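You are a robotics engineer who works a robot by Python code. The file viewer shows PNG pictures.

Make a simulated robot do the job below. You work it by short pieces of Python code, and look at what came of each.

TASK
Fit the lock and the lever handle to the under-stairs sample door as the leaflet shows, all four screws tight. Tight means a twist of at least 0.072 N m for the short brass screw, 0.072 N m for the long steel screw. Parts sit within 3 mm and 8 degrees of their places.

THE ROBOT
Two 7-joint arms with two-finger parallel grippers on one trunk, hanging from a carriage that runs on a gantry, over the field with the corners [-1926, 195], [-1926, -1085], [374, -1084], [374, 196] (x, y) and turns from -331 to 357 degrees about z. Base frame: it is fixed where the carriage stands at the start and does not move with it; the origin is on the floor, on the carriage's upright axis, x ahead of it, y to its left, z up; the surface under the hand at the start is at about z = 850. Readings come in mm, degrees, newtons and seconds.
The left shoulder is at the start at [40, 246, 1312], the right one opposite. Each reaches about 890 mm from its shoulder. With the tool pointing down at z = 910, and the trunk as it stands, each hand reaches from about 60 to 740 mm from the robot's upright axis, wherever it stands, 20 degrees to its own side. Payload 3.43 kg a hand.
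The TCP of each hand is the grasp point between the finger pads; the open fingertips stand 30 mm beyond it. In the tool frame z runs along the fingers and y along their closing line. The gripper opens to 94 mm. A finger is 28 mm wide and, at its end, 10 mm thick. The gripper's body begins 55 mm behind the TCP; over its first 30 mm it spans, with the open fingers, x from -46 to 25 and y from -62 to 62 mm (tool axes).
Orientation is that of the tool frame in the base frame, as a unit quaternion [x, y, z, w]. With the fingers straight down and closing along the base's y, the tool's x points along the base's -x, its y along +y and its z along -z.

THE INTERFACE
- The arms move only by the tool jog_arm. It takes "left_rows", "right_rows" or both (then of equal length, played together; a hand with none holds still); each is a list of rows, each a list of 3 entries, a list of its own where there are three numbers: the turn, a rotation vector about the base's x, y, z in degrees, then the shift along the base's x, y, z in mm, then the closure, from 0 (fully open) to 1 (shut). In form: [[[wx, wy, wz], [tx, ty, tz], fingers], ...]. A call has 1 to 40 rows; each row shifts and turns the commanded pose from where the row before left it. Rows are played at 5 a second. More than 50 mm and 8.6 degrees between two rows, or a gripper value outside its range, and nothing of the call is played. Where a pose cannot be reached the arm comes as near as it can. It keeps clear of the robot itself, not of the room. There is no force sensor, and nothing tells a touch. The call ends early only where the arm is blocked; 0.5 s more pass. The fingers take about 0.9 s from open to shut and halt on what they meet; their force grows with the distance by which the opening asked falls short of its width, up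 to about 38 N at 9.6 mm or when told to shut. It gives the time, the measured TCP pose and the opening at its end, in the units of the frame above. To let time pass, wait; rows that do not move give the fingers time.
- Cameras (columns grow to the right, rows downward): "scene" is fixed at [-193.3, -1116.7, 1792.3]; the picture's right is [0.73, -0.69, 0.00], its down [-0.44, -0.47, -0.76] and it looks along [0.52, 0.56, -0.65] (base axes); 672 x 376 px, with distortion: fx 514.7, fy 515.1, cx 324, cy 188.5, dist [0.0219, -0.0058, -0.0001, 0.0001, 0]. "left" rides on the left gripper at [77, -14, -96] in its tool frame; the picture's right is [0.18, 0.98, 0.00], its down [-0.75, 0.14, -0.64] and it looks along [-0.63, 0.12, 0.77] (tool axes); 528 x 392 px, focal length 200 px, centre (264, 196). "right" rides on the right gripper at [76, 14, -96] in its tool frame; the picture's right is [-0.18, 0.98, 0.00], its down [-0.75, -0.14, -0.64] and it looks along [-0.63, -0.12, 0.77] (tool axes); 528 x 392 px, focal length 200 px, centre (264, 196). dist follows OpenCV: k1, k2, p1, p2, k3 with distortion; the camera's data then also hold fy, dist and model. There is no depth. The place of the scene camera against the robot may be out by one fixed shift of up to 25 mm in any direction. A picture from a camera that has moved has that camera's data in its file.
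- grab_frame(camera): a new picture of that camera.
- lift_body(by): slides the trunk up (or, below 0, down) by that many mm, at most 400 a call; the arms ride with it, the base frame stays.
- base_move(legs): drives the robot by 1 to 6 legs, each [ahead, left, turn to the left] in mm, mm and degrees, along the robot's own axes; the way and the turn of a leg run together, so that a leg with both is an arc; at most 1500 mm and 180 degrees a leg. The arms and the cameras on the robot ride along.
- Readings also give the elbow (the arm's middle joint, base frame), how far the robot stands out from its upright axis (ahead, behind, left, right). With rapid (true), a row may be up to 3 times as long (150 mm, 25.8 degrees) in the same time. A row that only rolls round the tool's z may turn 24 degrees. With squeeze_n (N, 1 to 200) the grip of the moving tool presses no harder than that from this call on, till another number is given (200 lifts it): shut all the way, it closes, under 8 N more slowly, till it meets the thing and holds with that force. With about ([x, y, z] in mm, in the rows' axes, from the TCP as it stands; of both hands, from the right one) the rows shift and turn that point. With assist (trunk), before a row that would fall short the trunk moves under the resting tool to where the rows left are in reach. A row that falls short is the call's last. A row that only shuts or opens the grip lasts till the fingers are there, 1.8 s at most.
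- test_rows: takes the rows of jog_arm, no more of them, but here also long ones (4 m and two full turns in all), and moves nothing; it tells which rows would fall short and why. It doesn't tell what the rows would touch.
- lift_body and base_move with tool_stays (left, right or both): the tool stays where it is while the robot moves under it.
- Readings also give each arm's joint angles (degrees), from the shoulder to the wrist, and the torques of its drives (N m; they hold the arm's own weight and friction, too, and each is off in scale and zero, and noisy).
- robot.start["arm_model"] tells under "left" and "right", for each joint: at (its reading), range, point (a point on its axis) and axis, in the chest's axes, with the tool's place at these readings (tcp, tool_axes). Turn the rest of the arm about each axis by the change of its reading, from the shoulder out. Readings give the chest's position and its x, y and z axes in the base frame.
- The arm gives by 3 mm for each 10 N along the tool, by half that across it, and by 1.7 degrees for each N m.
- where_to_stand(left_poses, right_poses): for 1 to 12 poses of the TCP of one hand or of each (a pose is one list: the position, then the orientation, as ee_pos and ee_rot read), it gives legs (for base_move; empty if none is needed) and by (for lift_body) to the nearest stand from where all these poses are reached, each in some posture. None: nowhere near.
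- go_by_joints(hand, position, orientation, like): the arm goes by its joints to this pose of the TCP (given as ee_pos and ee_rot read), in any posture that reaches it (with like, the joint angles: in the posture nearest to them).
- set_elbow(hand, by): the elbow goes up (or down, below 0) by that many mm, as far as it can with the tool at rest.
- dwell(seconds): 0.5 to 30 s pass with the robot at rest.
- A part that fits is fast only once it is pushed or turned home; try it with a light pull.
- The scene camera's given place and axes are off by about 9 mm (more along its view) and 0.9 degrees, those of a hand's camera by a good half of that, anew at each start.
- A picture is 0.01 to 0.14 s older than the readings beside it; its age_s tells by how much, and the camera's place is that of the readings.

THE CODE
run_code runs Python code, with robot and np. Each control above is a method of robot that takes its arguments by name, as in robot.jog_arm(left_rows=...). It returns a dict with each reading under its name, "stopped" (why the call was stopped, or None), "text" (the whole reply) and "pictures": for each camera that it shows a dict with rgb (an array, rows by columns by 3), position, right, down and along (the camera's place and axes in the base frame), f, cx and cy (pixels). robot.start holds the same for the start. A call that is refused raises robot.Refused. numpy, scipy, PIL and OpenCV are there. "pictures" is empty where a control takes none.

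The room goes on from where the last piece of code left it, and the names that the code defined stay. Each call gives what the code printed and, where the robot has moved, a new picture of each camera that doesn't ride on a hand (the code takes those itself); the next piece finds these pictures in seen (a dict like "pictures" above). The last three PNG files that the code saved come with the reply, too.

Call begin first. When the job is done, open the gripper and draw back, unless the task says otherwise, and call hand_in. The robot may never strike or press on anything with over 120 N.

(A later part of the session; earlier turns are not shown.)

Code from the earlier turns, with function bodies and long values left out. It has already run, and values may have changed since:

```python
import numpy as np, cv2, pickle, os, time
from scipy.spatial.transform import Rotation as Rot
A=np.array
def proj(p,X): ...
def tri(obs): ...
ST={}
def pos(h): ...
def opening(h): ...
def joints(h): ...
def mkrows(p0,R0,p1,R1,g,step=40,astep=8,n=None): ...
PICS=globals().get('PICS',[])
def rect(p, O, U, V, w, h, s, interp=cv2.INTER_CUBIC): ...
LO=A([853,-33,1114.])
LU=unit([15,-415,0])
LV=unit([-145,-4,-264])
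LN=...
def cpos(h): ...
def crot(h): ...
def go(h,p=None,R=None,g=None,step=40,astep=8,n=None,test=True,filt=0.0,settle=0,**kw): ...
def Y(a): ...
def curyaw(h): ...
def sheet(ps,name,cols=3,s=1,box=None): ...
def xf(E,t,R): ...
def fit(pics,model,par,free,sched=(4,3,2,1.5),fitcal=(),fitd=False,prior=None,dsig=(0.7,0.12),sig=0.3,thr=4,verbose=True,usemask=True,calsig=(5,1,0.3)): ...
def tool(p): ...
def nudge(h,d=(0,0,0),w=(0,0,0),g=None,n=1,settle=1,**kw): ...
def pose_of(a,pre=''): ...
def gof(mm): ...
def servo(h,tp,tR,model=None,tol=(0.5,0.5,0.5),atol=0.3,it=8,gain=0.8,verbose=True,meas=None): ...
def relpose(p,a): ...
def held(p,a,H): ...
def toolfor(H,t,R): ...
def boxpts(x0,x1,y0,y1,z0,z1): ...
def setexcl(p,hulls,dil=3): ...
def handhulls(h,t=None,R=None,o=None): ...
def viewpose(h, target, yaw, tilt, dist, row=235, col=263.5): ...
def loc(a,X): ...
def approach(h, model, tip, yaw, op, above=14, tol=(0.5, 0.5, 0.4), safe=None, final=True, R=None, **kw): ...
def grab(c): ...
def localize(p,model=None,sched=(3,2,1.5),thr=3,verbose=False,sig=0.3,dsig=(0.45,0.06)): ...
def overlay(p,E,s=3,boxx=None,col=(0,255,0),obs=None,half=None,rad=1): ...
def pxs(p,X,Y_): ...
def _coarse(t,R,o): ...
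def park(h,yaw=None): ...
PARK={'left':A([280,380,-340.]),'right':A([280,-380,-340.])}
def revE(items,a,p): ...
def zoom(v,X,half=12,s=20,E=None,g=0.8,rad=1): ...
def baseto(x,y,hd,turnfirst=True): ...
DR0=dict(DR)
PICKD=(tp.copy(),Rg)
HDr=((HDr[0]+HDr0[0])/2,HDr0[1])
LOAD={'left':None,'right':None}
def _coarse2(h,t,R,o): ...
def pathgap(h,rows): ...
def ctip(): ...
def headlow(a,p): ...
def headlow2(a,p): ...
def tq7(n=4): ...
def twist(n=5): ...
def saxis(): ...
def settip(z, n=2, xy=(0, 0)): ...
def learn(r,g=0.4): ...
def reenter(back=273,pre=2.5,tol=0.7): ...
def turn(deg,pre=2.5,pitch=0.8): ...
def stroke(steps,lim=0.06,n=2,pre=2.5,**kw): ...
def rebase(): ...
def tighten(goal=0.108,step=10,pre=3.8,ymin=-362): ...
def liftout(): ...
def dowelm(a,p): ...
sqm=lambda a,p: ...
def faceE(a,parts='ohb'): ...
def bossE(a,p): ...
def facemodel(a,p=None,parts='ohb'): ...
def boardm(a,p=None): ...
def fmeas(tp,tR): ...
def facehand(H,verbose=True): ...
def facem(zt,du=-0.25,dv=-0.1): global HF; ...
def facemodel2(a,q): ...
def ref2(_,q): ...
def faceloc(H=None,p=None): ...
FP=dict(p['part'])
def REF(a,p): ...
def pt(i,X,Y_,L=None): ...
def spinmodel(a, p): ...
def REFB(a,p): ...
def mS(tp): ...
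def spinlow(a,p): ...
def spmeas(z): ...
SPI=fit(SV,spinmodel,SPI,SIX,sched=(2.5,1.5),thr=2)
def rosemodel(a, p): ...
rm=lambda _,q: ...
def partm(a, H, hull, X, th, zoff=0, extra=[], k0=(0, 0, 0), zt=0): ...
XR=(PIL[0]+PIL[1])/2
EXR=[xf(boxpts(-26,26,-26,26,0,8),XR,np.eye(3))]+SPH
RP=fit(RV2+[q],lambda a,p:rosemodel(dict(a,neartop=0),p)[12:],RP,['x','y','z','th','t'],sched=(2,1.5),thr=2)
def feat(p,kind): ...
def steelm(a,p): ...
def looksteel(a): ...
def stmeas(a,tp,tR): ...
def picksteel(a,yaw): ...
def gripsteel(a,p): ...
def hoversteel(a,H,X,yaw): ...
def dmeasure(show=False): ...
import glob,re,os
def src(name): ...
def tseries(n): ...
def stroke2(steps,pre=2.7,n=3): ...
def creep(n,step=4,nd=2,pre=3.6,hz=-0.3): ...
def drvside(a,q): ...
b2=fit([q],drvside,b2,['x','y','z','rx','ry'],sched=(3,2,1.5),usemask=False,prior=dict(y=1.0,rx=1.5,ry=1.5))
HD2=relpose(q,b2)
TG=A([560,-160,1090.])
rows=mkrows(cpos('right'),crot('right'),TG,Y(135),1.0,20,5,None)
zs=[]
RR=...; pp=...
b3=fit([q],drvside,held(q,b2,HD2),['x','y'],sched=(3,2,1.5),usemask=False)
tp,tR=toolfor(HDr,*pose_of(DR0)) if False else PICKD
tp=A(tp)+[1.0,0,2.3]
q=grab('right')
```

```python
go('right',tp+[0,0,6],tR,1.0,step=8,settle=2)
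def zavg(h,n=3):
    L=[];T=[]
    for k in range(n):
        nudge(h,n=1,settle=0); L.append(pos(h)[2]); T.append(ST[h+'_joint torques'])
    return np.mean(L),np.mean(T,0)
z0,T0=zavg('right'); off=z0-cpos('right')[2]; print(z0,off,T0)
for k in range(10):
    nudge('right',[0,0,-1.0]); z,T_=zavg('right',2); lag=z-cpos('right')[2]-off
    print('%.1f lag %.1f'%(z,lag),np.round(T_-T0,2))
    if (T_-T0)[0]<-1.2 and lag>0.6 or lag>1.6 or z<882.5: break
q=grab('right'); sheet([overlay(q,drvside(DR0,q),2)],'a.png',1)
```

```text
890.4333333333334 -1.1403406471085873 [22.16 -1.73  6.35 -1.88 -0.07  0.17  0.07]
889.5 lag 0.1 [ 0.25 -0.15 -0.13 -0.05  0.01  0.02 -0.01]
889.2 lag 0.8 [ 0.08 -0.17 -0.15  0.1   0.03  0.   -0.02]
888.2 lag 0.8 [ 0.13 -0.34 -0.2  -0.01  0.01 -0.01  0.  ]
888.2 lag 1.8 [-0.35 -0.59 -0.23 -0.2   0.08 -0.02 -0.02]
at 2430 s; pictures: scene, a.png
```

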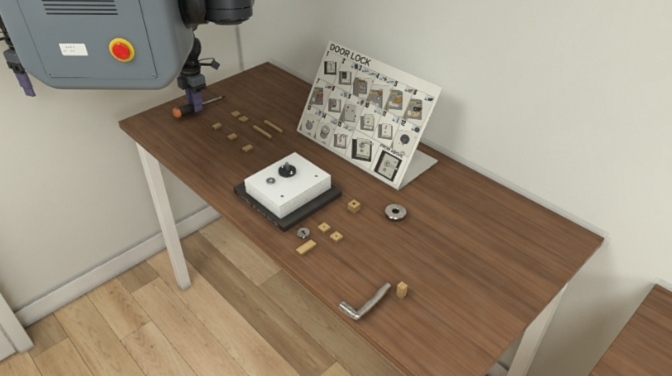

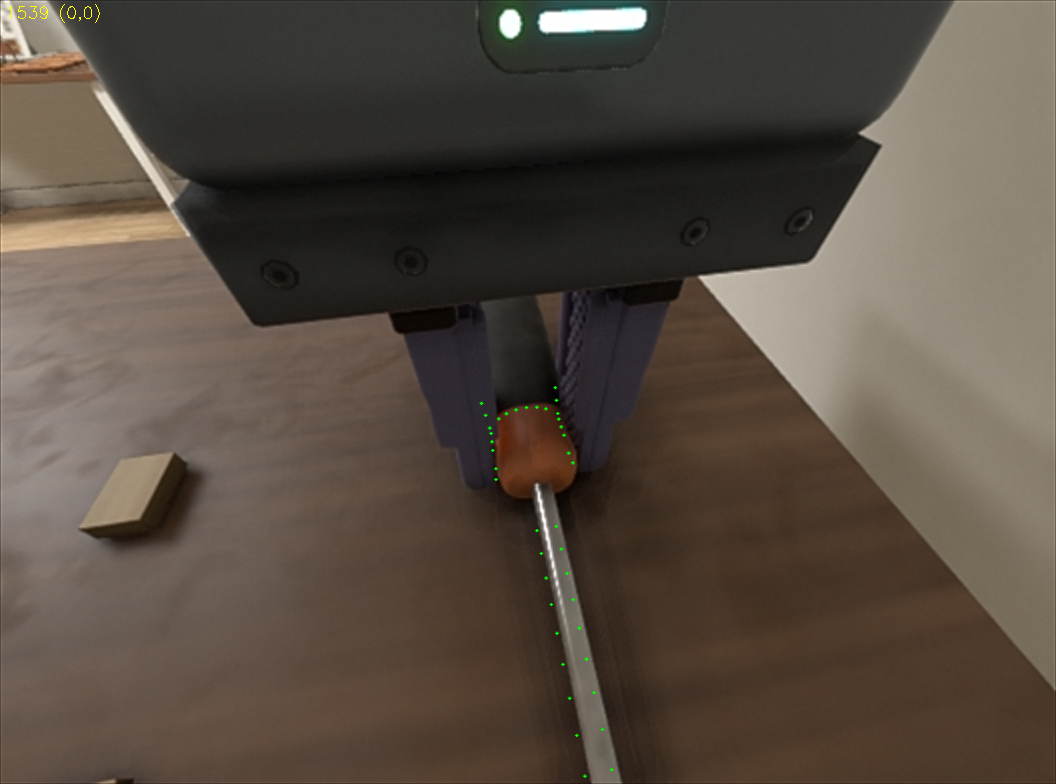

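```python
for k in range(5):
    nudge('right',[0,0,-0.9]); z,T_=zavg('right',2); lag=z-cpos('right')[2]-off
    print('%.1f lag %.1f'%(z,lag),np.round(T_-T0,2))
    if (T_-T0)[0]<-1.5 or lag>3 or z<883: break
nudge('right',g=gof(33),settle=4); nudge('right',g=gof(46),settle=3)
go('right',cpos('right')+[0,0,60],g=gof(46),step=10,settle=1,filt=0.7); LOAD['right']=None
q=grab('right'); b4=fit([q],drvside,DR0,['x','y'],sched=(5,3,2),usemask=False)
sheet([overlay(q,drvside(DR0,q),2)],'a.png',1)
```

```text
886.5 lag 0.9 [ 0.07 -0.15 -0.24 -0.16  0.    0.01 -0.01]
885.8 lag 1.2 [-0.37 -0.8  -0.22 -0.26  0.08 -0.02 -0.03]
884.7 lag 1.0 [-0.15 -0.62 -0.28 -0.11  0.03  0.02 -0.01]
884.5 lag 1.7 [-1.23 -0.04 -0.8   0.05  0.18 -0.12 -0.01]
884.5 lag 2.6 [-2.06 -0.01 -1.36 -0.3   0.35 -0.33 -0.03]
n 39 med|r| 0.27 x=664.32(0.18) y=316.15(0.06)
at 2441 s; pictures: scene, a.png
```

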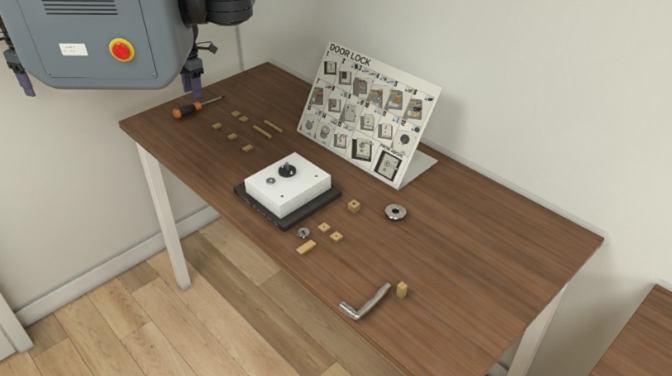

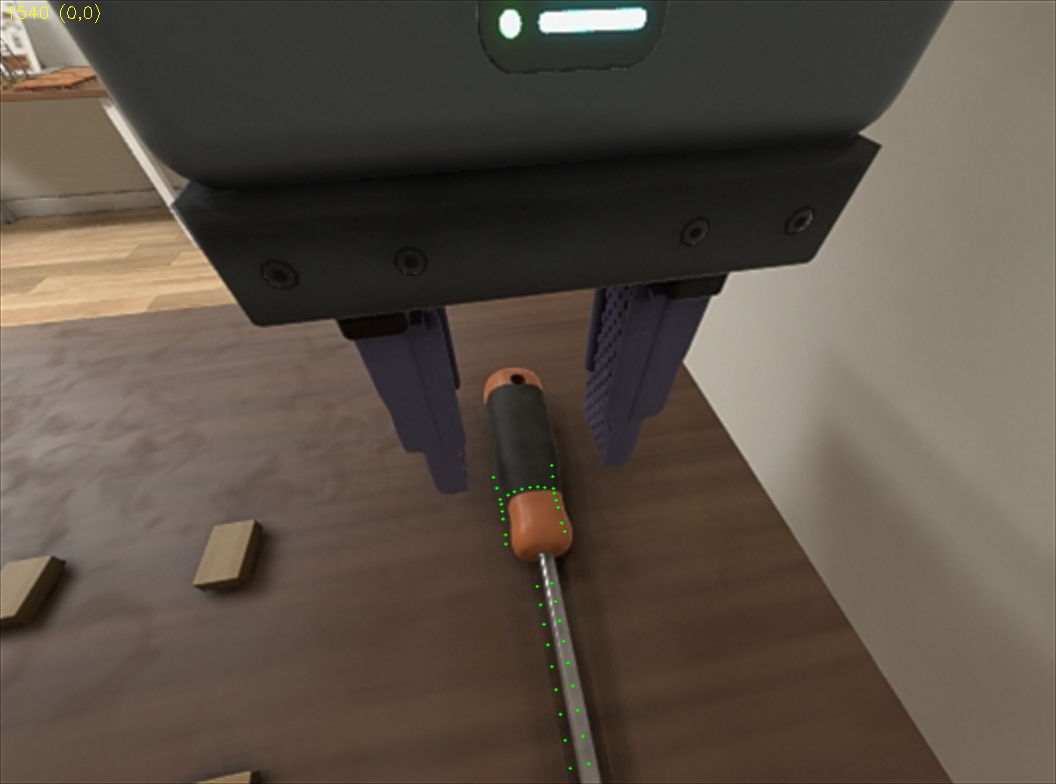

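```python
go('right',[495,241,1080],Y(180),0.0,step=25,filt=0.7)
baseto(150,-206,0,turnfirst=False)
print(pos('right'),curyaw('right'),pos('left'))
LF=A([735,-300,915.])
vp,vR=viewpose('right',LF,35,40,230,275); c=_coarse(vp,vR.as_matrix(),94); print(vp,c[:,2].min(),c[:,0].max())
print(robot.test_rows(right_rows=mkrows(cpos('right'),crot('right'),vp,vR,0,30,6))['text'])
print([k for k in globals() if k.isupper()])
```

```text
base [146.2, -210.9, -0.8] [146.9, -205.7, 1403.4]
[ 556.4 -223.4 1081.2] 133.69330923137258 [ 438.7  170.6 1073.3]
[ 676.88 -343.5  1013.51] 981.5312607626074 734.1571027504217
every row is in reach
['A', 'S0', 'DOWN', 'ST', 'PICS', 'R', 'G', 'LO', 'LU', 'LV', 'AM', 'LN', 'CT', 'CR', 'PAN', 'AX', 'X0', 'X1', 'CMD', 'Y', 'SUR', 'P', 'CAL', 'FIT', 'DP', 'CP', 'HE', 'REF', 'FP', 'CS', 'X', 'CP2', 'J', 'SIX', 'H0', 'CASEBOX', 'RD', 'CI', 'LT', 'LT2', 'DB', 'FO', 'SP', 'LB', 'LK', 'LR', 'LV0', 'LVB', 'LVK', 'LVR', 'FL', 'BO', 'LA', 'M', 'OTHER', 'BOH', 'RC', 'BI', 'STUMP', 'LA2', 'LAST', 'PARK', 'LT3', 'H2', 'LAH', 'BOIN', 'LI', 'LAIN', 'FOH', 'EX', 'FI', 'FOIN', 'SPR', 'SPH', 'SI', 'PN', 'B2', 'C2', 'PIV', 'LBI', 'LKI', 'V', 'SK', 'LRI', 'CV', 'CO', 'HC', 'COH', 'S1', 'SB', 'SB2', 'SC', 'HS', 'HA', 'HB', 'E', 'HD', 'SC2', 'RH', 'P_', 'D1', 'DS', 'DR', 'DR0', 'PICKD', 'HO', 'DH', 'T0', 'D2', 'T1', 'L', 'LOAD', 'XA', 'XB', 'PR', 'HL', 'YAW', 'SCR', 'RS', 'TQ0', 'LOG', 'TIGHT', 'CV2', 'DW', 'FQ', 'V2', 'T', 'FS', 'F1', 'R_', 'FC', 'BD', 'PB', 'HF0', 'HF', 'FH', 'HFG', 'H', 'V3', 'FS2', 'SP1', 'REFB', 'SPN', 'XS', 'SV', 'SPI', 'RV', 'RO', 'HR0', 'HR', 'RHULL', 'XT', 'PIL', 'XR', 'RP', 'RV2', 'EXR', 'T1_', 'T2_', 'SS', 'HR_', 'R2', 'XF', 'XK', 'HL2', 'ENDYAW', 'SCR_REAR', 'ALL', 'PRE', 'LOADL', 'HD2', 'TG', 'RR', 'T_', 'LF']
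at 2447 s; pictures: scene
```

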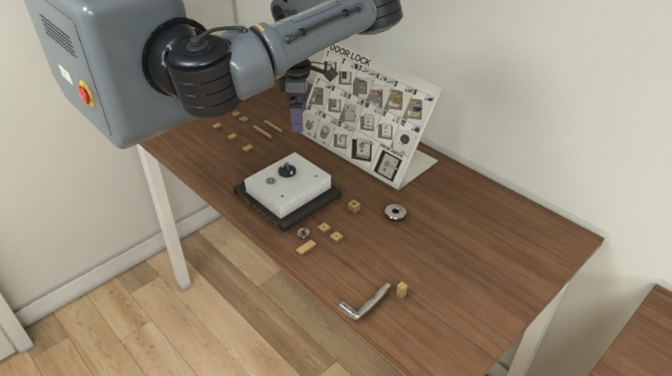

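```python
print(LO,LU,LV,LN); print(src('rect')[1]); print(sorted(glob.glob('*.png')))
for i,p in PICS.items():
    if p['cam']!='right' or i>80: continue
    X_=A([730,-200,890.]); uv=proj(p,X_)[0]; d=X_-A(p['position'])
    if d@A(p['along'])>0 and 0<uv[0]<528 and 150<uv[1]<392: print(i,uv,np.linalg.norm(d))
```

```text
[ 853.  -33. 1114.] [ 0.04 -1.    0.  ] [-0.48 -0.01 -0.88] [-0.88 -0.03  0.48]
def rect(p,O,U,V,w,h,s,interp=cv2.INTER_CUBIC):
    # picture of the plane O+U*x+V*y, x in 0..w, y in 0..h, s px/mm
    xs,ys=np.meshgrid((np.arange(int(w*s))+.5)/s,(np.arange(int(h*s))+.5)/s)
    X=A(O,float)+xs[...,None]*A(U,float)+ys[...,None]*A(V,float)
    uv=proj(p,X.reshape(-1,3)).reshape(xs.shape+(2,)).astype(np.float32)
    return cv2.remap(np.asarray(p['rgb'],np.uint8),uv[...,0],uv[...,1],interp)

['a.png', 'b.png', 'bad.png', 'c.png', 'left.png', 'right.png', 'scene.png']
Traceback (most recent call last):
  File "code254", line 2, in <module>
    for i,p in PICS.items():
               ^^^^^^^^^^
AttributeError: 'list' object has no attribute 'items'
at 2447 s; pictures: none, as the robot has not moved
```

```python
def lpt(u,v): return A(LO)+A(LU)*u+A(LV)*v
def bestview(u,v,n=3):
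    X_=lpt(u,v); out=[]
    for p in PICS:
        if p is None or p['cam']!='right' or p['id']>120: continue
        d=X_-A(p['position'])
        if d@A(p['along'])<=0: continue
        uv=proj(p,X_)[0]
        if 40<uv[0]<490 and 200<uv[1]<365:
            sc=np.linalg.norm(np.cross(np.r_[proj(p,X_+A(LU))[0]-uv,0],np.r_[proj(p,X_+A(LV))[0]-uv,0]))**.5
            out.append((round(sc,2),p['id']))
    return sorted(out)[::-1][:n]
ims=[]
for u in (100,170,240,330):
    bv=bestview(u,250); print(u,bv)
    for s_,i in bv[:2]: ims.append(rect(PICS[i],lpt(u-55,195),LU,LV,110,110,4))
sheet(ims[0::2]+ims[1::2],'a.png',4)
```

```text
100 [(np.float64(1.49), 16), (np.float64(1.37), 17), (np.float64(1.24), 18)]
170 [(np.float64(1.51), 15), (np.float64(1.35), 16), (np.float64(1.25), 17)]
240 [(np.float64(1.49), 14), (np.float64(1.36), 15), (np.float64(1.23), 16)]
330 [(np.float64(1.31), 14), (np.float64(1.21), 15), (np.float64(1.11), 11)]
at 2447 s; pictures: a.png
```

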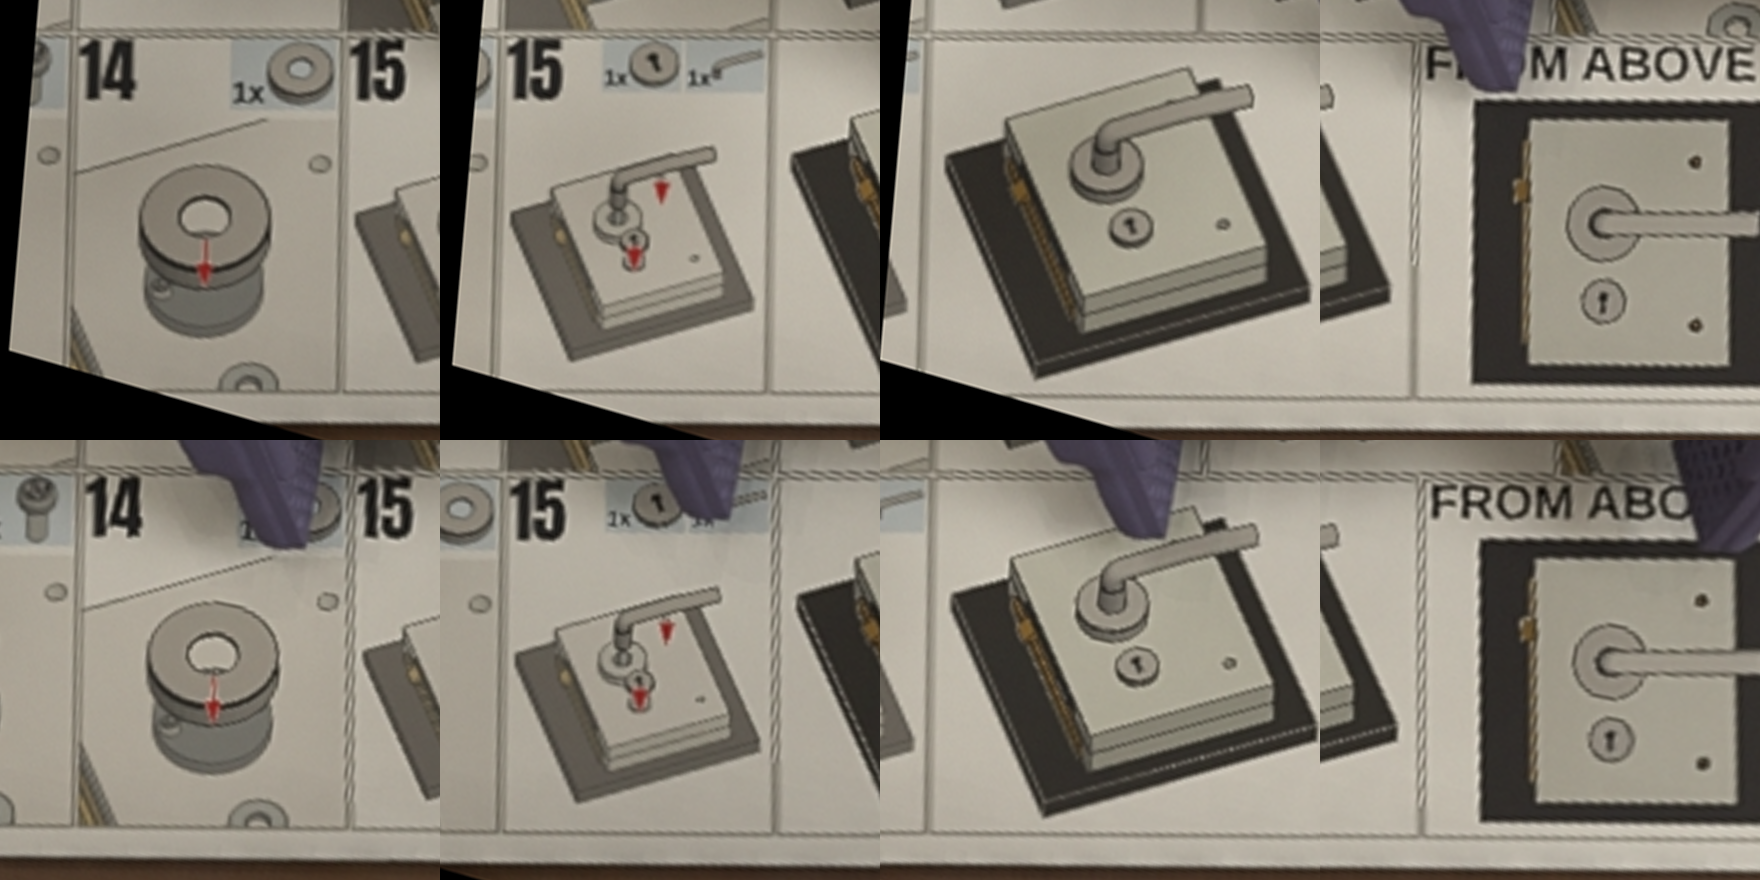

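```python
XC=A([625,-495,858.])
def views(X,specs,h='right',g=0.0,zmin=885):
    out=[]
    for yaw,tilt,dist,row in specs:
        vp,vR=viewpose(h,X,yaw,tilt,dist,row); c=_coarse(vp,vR.as_matrix(),94)
        assert c[:,2].min()>zmin,(yaw,tilt,c[:,2].min())
        go(h,vp,vR,g,step=25,astep=7,settle=2,filt=0.6); out.append(grab(h)); print(out[-1]['id'],np.round(vp),'zmin %.0f'%c[:,2].min(),joints(h))
    return out
go('right',[560,-440,1060],Y(135),0.0,step=30,filt=0.6)
VC=views(XC,[(135,15,180,290),(90,15,180,290),(90,45,160,290),(45,45,160,290)])
sheet([zoom(v,XC,60,4) for v in VC],'a.png',4); sheet(VC,'b.png',2)
```

```text
1541 [ 621. -482.  942.] zmin 909 [  84.7   37.1 -122.7   79.4  -54.8   16.7   -2.2]
1542 [ 632. -483.  942.] zmin 909 [  78.7   46.3 -112.6   85.5  -49.5    6.2   38.1]
1543 [ 632. -509.  926.] zmin 895 [  66.7   50.6 -107.2   68.7  -34.9   40.7   24.5]
1544 [ 620. -510.  926.] zmin 895 [ 48.6  66.1 -93.4  95.9  -8.4   1.4  60.3]
at 2456 s; pictures: scene, a.png, b.png
```

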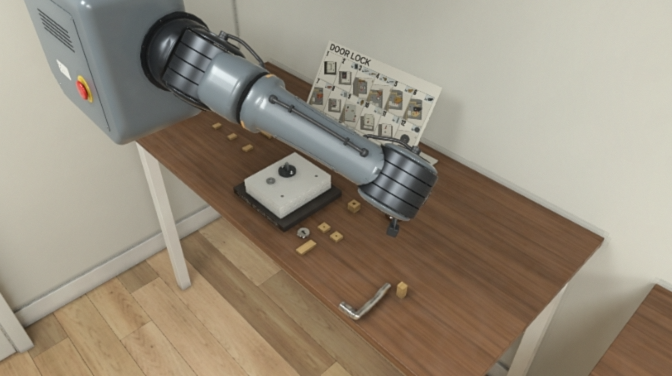

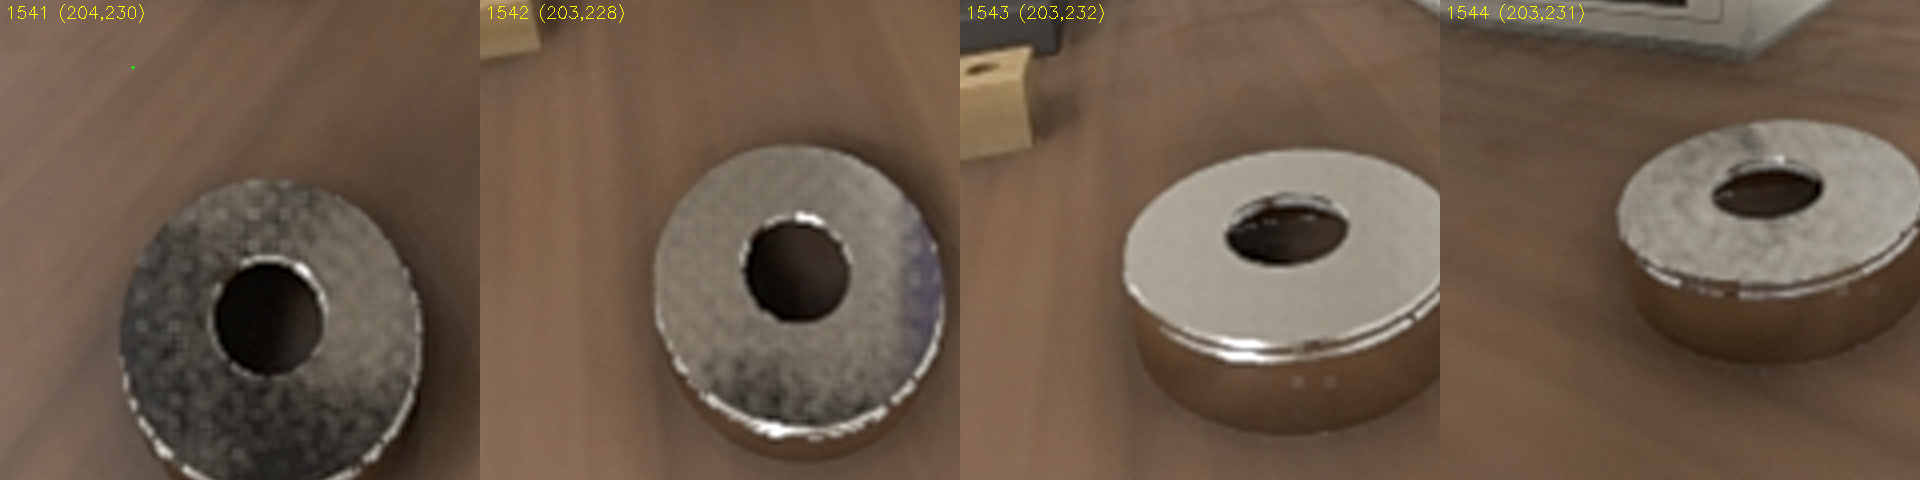

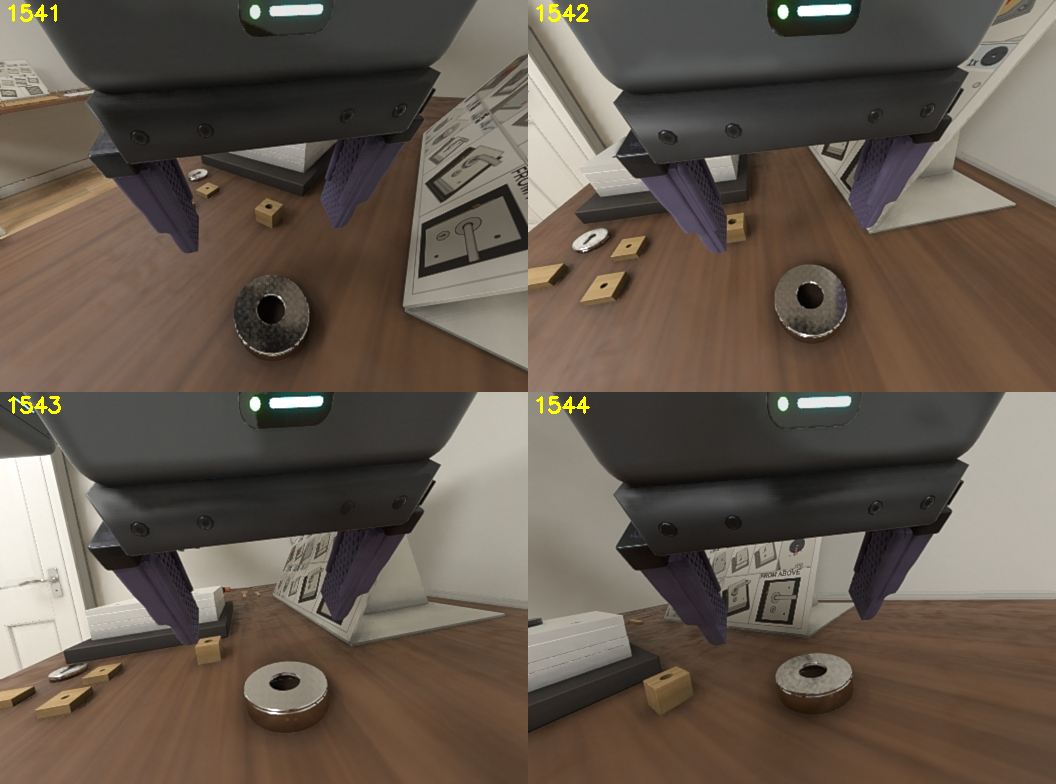

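```python
def hp(i,X_,Y_): 
    return (PICS[i],)+tuple(pxs(PICS[i],X_,Y_))
Xh,res=tri([hp(1541,270,316),hp(1542,797,267),hp(1543,1287,229),hp(1544,1768,188)]); print(Xh,res)
def capmodel(a,p):
    it=[('far',a['Rt'],a['H'],75,20),('near',a['R'],0,60,14),('near',a['rh'],a['H'],80,12),('side',a['R'],2,a['R'],a['H']-3,3)]
    if a.get('hf',1): it.append(('far',a['rh'],a['H'],70,8))
    return revE(it,a,p)
CAP=dict(x=Xh[0],y=Xh[1],z=850,th=0,R=27.5,Rt=26.5,H=Xh[2]-850,rh=10)
CAP=fit(VC,capmodel,CAP,['x','y','z','R','Rt','H','rh'],sched=(4,3,2,1.5),fitd=True,thr=2.5,prior=dict(z=0.5))
sheet([zoom(v,loc(CAP,[0,0,8]),52,6,E=capmodel(CAP,v)) for v in VC],'a.png',2)
```

```text
[ 638.4  -505.74  863.87] [0.58, 0.63, 0.44, 0.09]
n 239 med|r| 0.11 x=638.24(0.40) y=-505.62(0.50) z=850.17(0.42) R=27.37(0.11) Rt=27.57(0.11) H=13.20(0.11) rh=10.13(0.05)
at 2456 s; pictures: a.png
```

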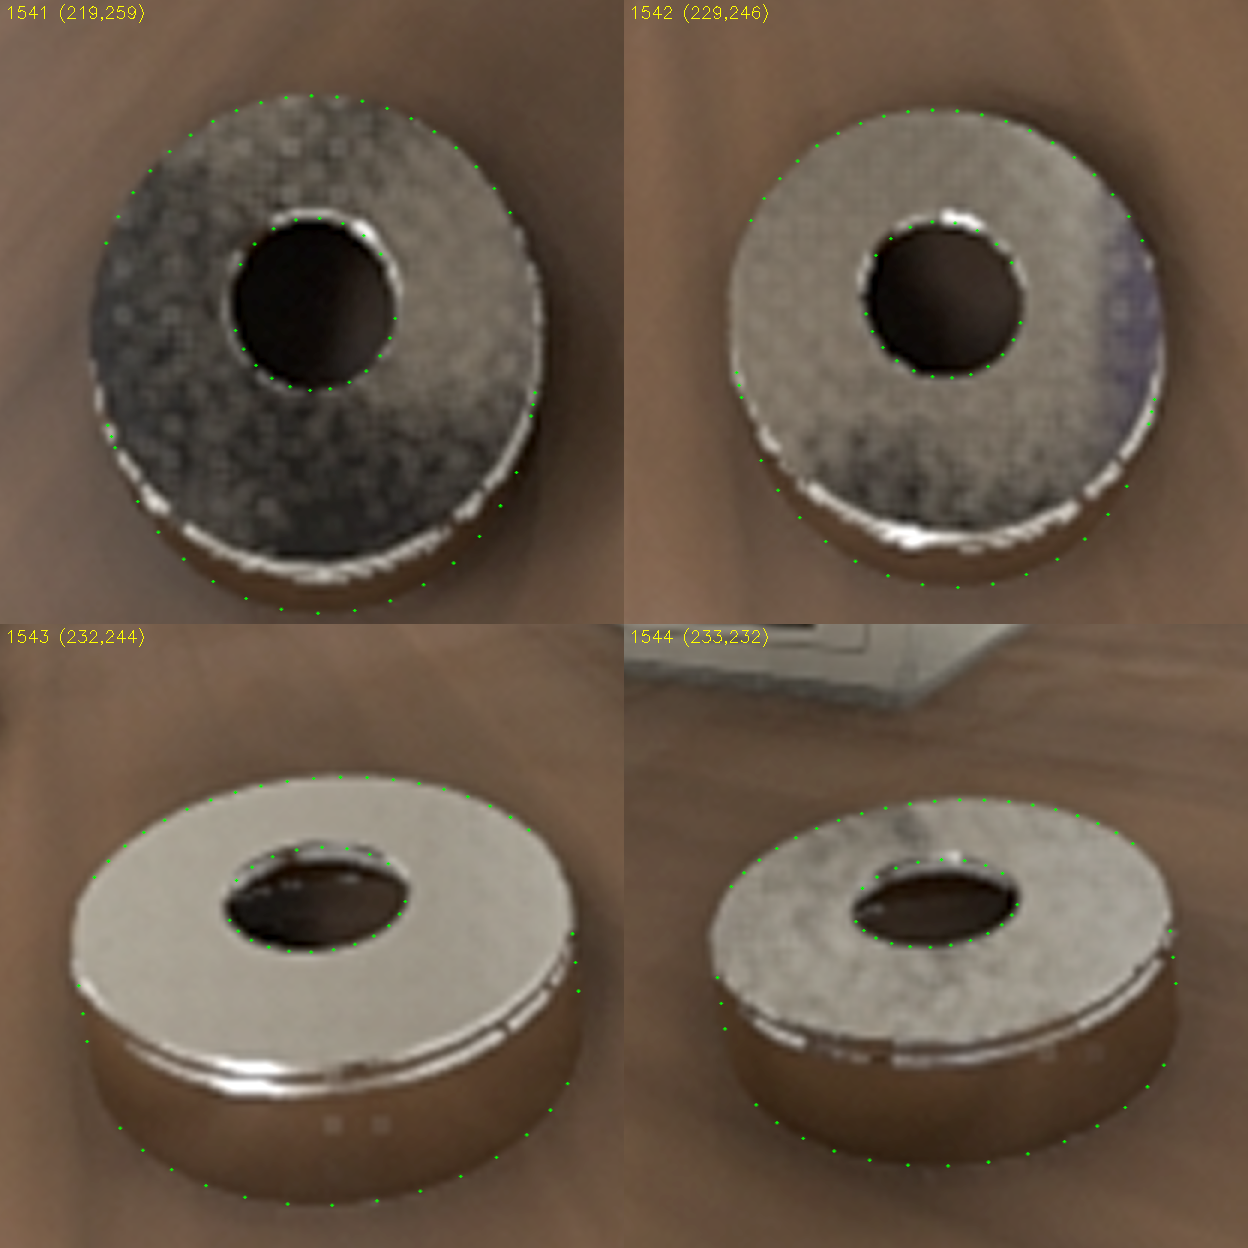

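```python
capref=lambda a,p: capmodel(CAP,p)
go('right',[CAP['x'],CAP['y'],960],Y(90),gof(74),step=20,filt=0.6)
p=approach('right',capref,[CAP['x'],CAP['y'],853.3],90,74,above=16,tol=(0.5,0.5,0.5))
print(tool(p)[0],pos('right'),opening('right'))
sheet([overlay(p,capmodel(CAP,p),4,(150,130,380,330))],'a.png',1)
```

```text
servo 6 e [ 0.36 -0.05 -0.61] w [-0.21 -0.35 -0.26] (60, 0.08, [0.16, 0.16, 0.19]) id 1551
servo 8 e [-0.45  0.13  0.35] w [-0.32  0.32  0.23] (60, 0.1, [0.15, 0.14, 0.17]) id 1560
[ 638.68 -505.75  882.95] [ 639.1 -506.5  882.9] 73.8
at 2469 s; pictures: scene, a.png
```

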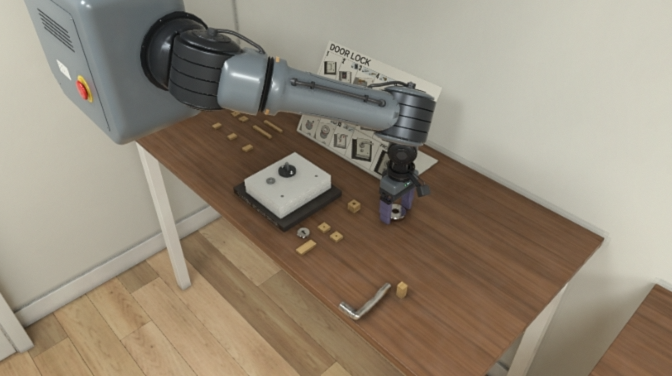

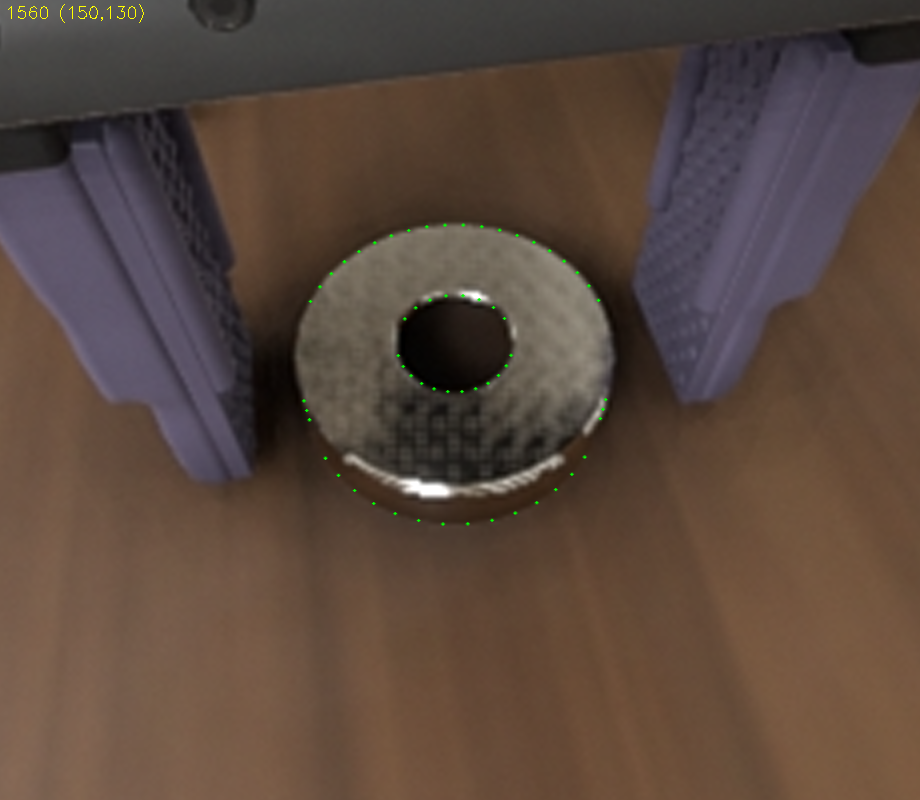

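```python
Hc0=relpose(p,CAP); print(Hc0[0])
nudge('right',g=gof(60),settle=2); nudge('right',g=1.0,settle=5,squeeze_n=12); nudge('right',g=1.0,settle=3,squeeze_n=200); print(opening('right'))
def inh(a,H,model,free=('x','y','z','rx','ry'),prior=None,sched=(3,2,1.5),ex=()):
    p=grab('right'); t,R=tool(p); setexcl(p,handhulls('right',t,R)[:4]+list(ex),1)
    b=fit([p],model,held(p,a,H),list(free),sched=sched,thr=2.5,prior=prior or dict(z=1.0,rx=1.0,ry=1.0),usemask=False); p.pop('excl')
    H2=relpose(p,b); print('H',H2[0],'axis',np.degrees(H2[1][:2,2]),'x',H2[1][:,0]); return p,b,H2
p1,b,H1=inh(CAP,Hc0,capmodel)
nudge('right',[0,0,12],n=3); go('right',cpos('right')+[0,0,90],step=15,settle=2,filt=0.6)
p2,b2_,H2=inh(CAP,H1,capmodel); print(opening('right'))
sheet([overlay(p1,capmodel(b,p1),5,(180,150,350,290)),overlay(p2,capmodel(b2_,p2),5,(180,150,350,290))],'a.png',2)
```

```text
[ 0.05  0.63 32.78]
54.2
n 54 med|r| 0.10 x=639.36(0.08) y=-506.01(0.16) z=850.13(0.21) rx=0.19(0.31) ry=0.45(0.37)
H [-0.09 -0.25 32.74] axis [-0.13 -0.83] x [-0.   -1.    0.01]
n 53 med|r| 0.19 x=639.73(0.08) y=-503.56(0.16) z=952.16(0.22) rx=1.05(0.36) ry=0.56(0.42)
H [-0.41 -0.23 33.17] axis [ 0.73 -0.93] x [-0.   -1.    0.02]
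54.2
at 2475 s; pictures: scene, a.png
```

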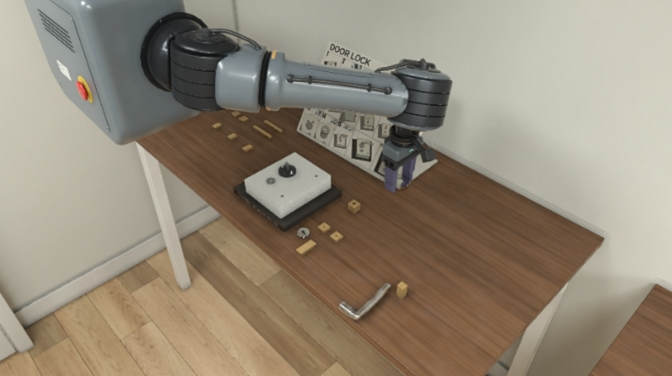

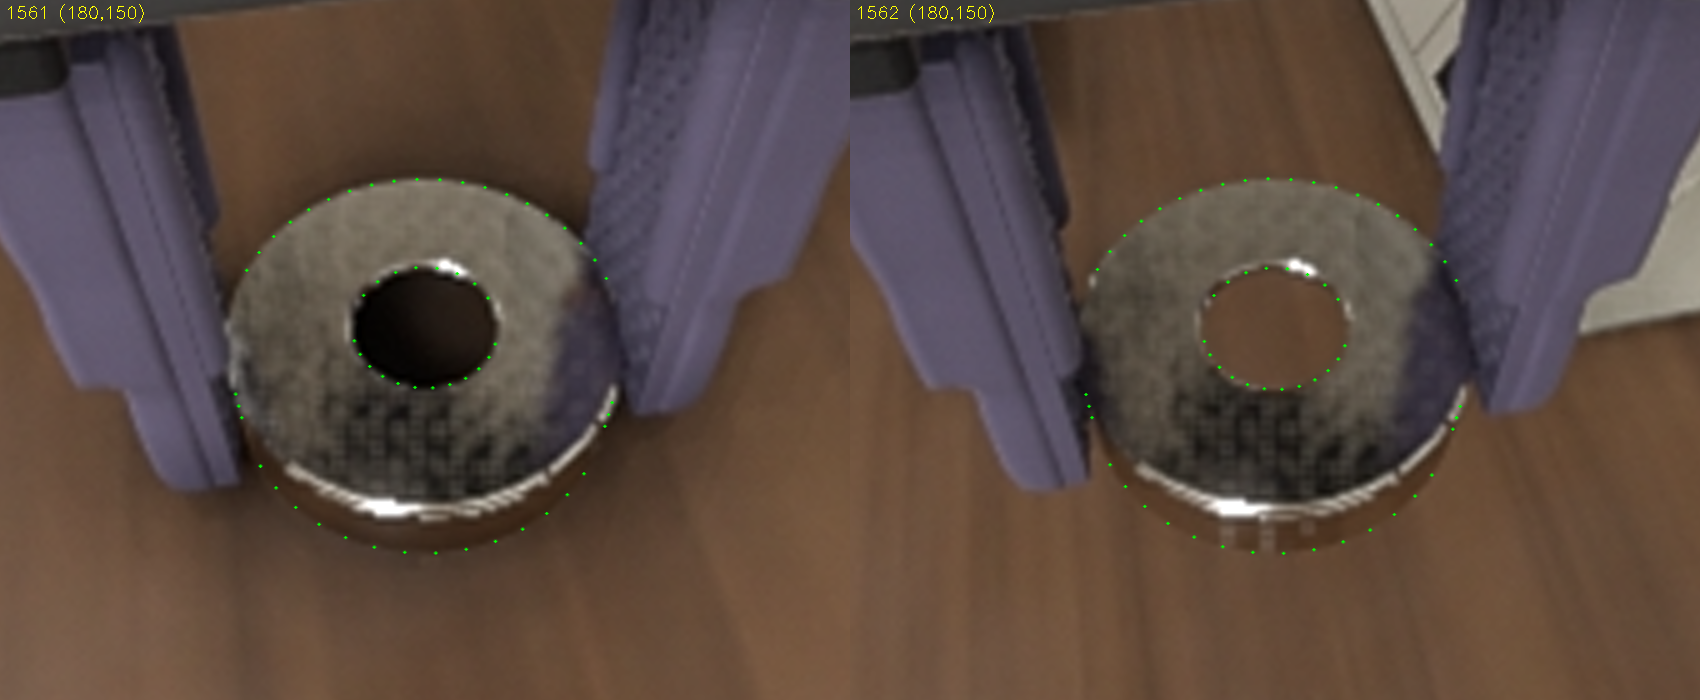

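```python
HCAP=(A([-0.2,-0.22,32.9]),np.round(H1[1])); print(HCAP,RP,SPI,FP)
for n in 'rosemodel spinmodel facemodel lookchk boardm'.split():
    s=src(n); print(s[1].rstrip() if s else n+' none')
go('right',[cpos('right')[0],cpos('right')[1],1000],step=20)
go('right',[XR[0],XR[1],996],Y(90),step=25,settle=2,filt=0.6)
CAPHULL=boxpts(-28,28,-28,28,0,14)
def cylpts(r,z0,z1,n=24): 
    a=np.linspace(0,2*np.pi,n,endpoint=False); return np.vstack([np.c_[r*np.cos(a),r*np.sin(a),np.full(n,z)] for z in (z0,z1)])
def lookheld(a,H,hull,ref,ex=(),sched=(3,2,1.5),dsig=(0.6,0.1)):
    p=grab('right'); t,R=tool(p); setexcl(p,handhulls('right',t,R)[:4]+[xf(hull,*pose_of(held(p,a,H)))]+list(ex),1)
    localize(p,model=ref,sched=sched,dsig=dsig); p.pop('excl'); return p,held(p,a,H)
CAPHULL=cylpts(28,0,13.5)
p,b=lookheld(CAP,HCAP,CAPHULL,REF,EXR if isinstance(EXR,list) else [EXR]); print(p['loc'],p['d'],pose_of(b)[0],b['rx'],b['ry'])
sheet([overlay(p,np.vstack([REF({},p),capmodel(b,p),rosemodel(RP,p)]),3)],'a.png',1)
```

```text
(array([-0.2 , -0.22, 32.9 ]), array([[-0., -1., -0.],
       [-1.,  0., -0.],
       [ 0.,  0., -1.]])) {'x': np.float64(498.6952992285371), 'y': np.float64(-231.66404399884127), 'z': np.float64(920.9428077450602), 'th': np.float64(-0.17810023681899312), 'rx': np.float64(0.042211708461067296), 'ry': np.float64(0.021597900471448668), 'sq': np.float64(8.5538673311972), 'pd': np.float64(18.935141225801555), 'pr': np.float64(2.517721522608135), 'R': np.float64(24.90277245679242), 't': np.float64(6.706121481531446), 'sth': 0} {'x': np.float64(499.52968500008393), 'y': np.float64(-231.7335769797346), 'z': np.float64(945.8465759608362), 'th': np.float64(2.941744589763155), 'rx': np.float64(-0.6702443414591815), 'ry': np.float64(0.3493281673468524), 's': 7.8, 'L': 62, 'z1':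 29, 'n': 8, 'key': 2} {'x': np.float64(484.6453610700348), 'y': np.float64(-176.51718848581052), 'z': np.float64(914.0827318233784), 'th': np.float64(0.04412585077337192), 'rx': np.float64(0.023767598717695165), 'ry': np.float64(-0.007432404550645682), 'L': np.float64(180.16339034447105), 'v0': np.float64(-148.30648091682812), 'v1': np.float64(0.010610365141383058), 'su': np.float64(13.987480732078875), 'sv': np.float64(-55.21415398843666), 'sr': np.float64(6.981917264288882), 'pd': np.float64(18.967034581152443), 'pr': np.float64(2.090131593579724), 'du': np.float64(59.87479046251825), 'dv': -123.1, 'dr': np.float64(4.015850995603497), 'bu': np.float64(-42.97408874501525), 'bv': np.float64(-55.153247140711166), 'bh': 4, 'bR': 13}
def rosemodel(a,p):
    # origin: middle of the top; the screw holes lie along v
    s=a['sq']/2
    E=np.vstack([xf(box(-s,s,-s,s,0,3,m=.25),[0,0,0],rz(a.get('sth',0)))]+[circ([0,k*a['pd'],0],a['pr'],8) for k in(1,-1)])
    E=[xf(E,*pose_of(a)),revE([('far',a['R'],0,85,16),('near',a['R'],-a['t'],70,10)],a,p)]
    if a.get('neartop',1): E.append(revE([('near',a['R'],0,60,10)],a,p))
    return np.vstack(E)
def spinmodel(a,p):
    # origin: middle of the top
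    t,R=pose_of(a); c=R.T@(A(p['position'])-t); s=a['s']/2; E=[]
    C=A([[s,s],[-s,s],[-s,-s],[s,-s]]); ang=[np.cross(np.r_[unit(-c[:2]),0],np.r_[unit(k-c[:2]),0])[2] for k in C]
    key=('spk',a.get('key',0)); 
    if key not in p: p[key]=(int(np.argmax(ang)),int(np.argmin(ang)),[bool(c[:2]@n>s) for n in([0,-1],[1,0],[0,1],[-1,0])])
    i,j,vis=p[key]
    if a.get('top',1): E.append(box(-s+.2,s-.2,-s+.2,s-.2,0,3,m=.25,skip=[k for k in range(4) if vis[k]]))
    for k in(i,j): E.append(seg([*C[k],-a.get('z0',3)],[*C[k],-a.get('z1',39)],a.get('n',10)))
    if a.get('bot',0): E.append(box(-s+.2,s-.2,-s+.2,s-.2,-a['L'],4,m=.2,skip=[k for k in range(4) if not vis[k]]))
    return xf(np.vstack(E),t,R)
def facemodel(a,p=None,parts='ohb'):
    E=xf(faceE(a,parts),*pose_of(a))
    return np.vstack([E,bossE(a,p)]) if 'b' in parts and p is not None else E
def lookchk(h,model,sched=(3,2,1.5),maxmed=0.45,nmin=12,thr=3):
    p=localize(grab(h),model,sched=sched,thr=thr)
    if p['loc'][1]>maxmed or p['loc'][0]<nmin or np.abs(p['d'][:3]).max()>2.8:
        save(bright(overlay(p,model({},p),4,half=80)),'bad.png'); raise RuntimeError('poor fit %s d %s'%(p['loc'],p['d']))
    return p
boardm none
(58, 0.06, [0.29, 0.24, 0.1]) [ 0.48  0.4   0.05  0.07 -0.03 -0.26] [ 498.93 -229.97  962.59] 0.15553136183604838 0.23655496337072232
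at 2479 s; pictures: scene, a.png
```

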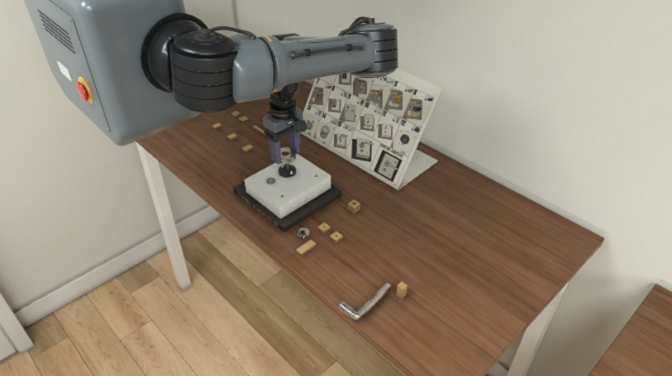

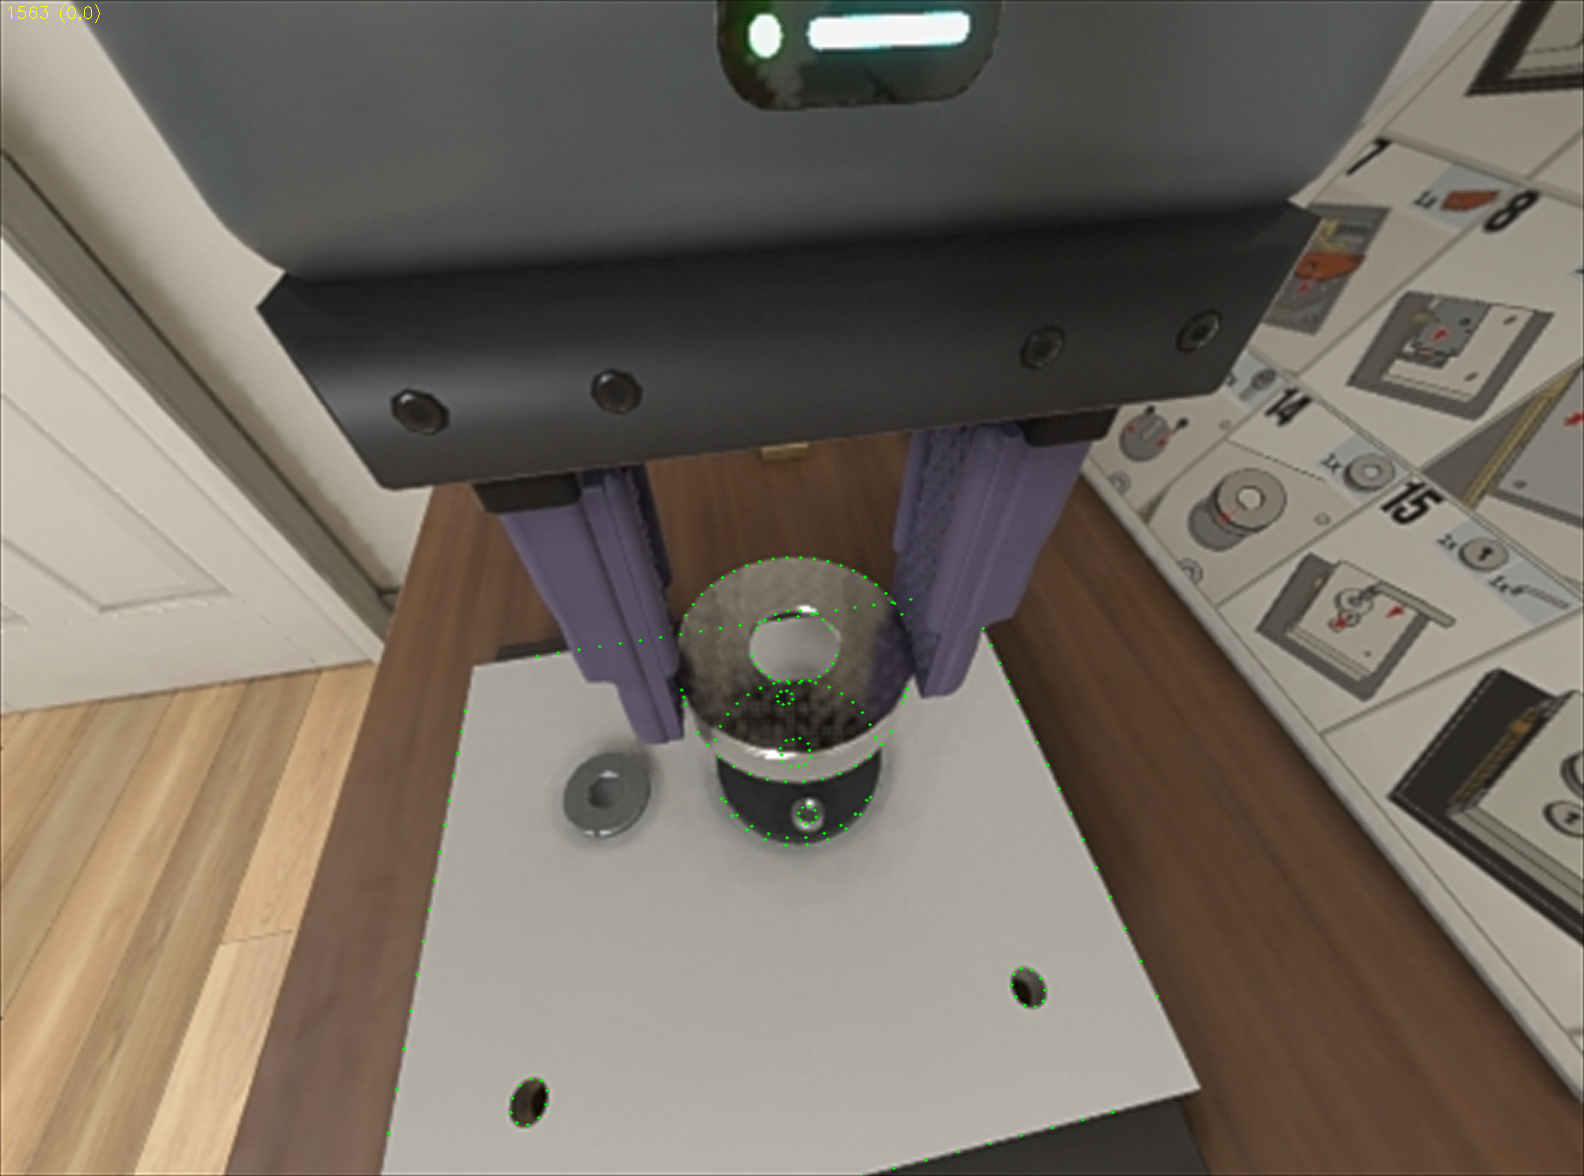

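```python
t,R=tool(p); setexcl(p,handhulls('right',t,R)[:4]+[xf(CAPHULL,*pose_of(b))],1)
rp=fit([p],lambda a,p:revE([('near',a['R'],-a['t'],80,20)],a,p),RP,['x','y'],sched=(2,1.5)); p.pop('excl')
XRC=A([498.7,-231.7])
EXL=EXR if isinstance(EXR,list) else [EXR]
REFC=lambda a,p: np.vstack([REF(a,p),bossE(FP,p)])
def heldm(a,H,hull,X,ref,ex=(),th=None,zt=None):
    def m():
        p,b=lookheld(a,H,hull,ref,ex); t,R=pose_of(b)
        if p['loc'][1]>0.4 or p['loc'][0]<20: raise RuntimeError('poor fit %s'%(p['loc'],))
        e=A([X[0]-t[0],X[1]-t[1],0 if zt is None else zt-t[2]]); w=A([-b['rx'],-b['ry'],0 if th is None else (th-b['th']+180)%360-180])
        p['z']=t[2]; p['tip']=np.round([-e[0],-e[1],t[2]],2); p['b']=b
        return p,e,w
    return m
p,e,w=servo('right',None,None,meas=heldm(CAP,HCAP,CAPHULL,XRC,REFC,EXL,zt=952),tol=(0.8,0.8,1.5),atol=0.5)
nudge('right',[e[0]*.5,e[1]*.5,-17],n=5)
p,e,w=servo('right',None,None,meas=heldm(CAP,HCAP,CAPHULL,XRC,REFC,EXL,zt=934),tol=(0.6,0.6,1.5),atol=0.5)
nudge('right',[e[0]*.5,e[1]*.5,-9],n=4)
p,e,w=servo('right',None,None,meas=heldm(CAP,HCAP,CAPHULL,XRC,REFC,EXL,zt=924),tol=(0.4,0.4,0.9),atol=0.4)
p2,b2_,H2=inh(CAP,HCAP,capmodel)
sheet([overlay(p,np.vstack([REFC({},p),capmodel(p['b'],p),revE([('near',RP['R'],-RP['t'],80,20)],RP,p)]),6,(150,160,380,310))],'a.png',1)
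```

```text
n 20 med|r| 0.09 x=499.67(0.09) y=-231.35(0.08)
servo 2 e [0.35 0.52 0.65] w [0.18 0.03 0.  ] (74, 0.11, [0.26, 0.22, 0.1]) id 1566
servo 0 e [ 0.06  0.39 -0.89] w [0.15 0.2  0.  ] (75, 0.12, [0.23, 0.18, 0.08]) id 1567
servo 7 e [ 1.    0.06 -0.04] w [0.09 0.11 0.  ] (79, 0.11, [0.21, 0.15, 0.08]) id 1575
n 52 med|r| 0.10 x=497.33(0.08) y=-231.02(0.16) z=924.26(0.22) rx=-0.09(0.32) ry=0.32(0.38)
H [-0.41 -0.31 33.27] axis [ 0.05 -0.38] x [-0.   -1.    0.01]
at 2486 s; pictures: scene, a.png
```

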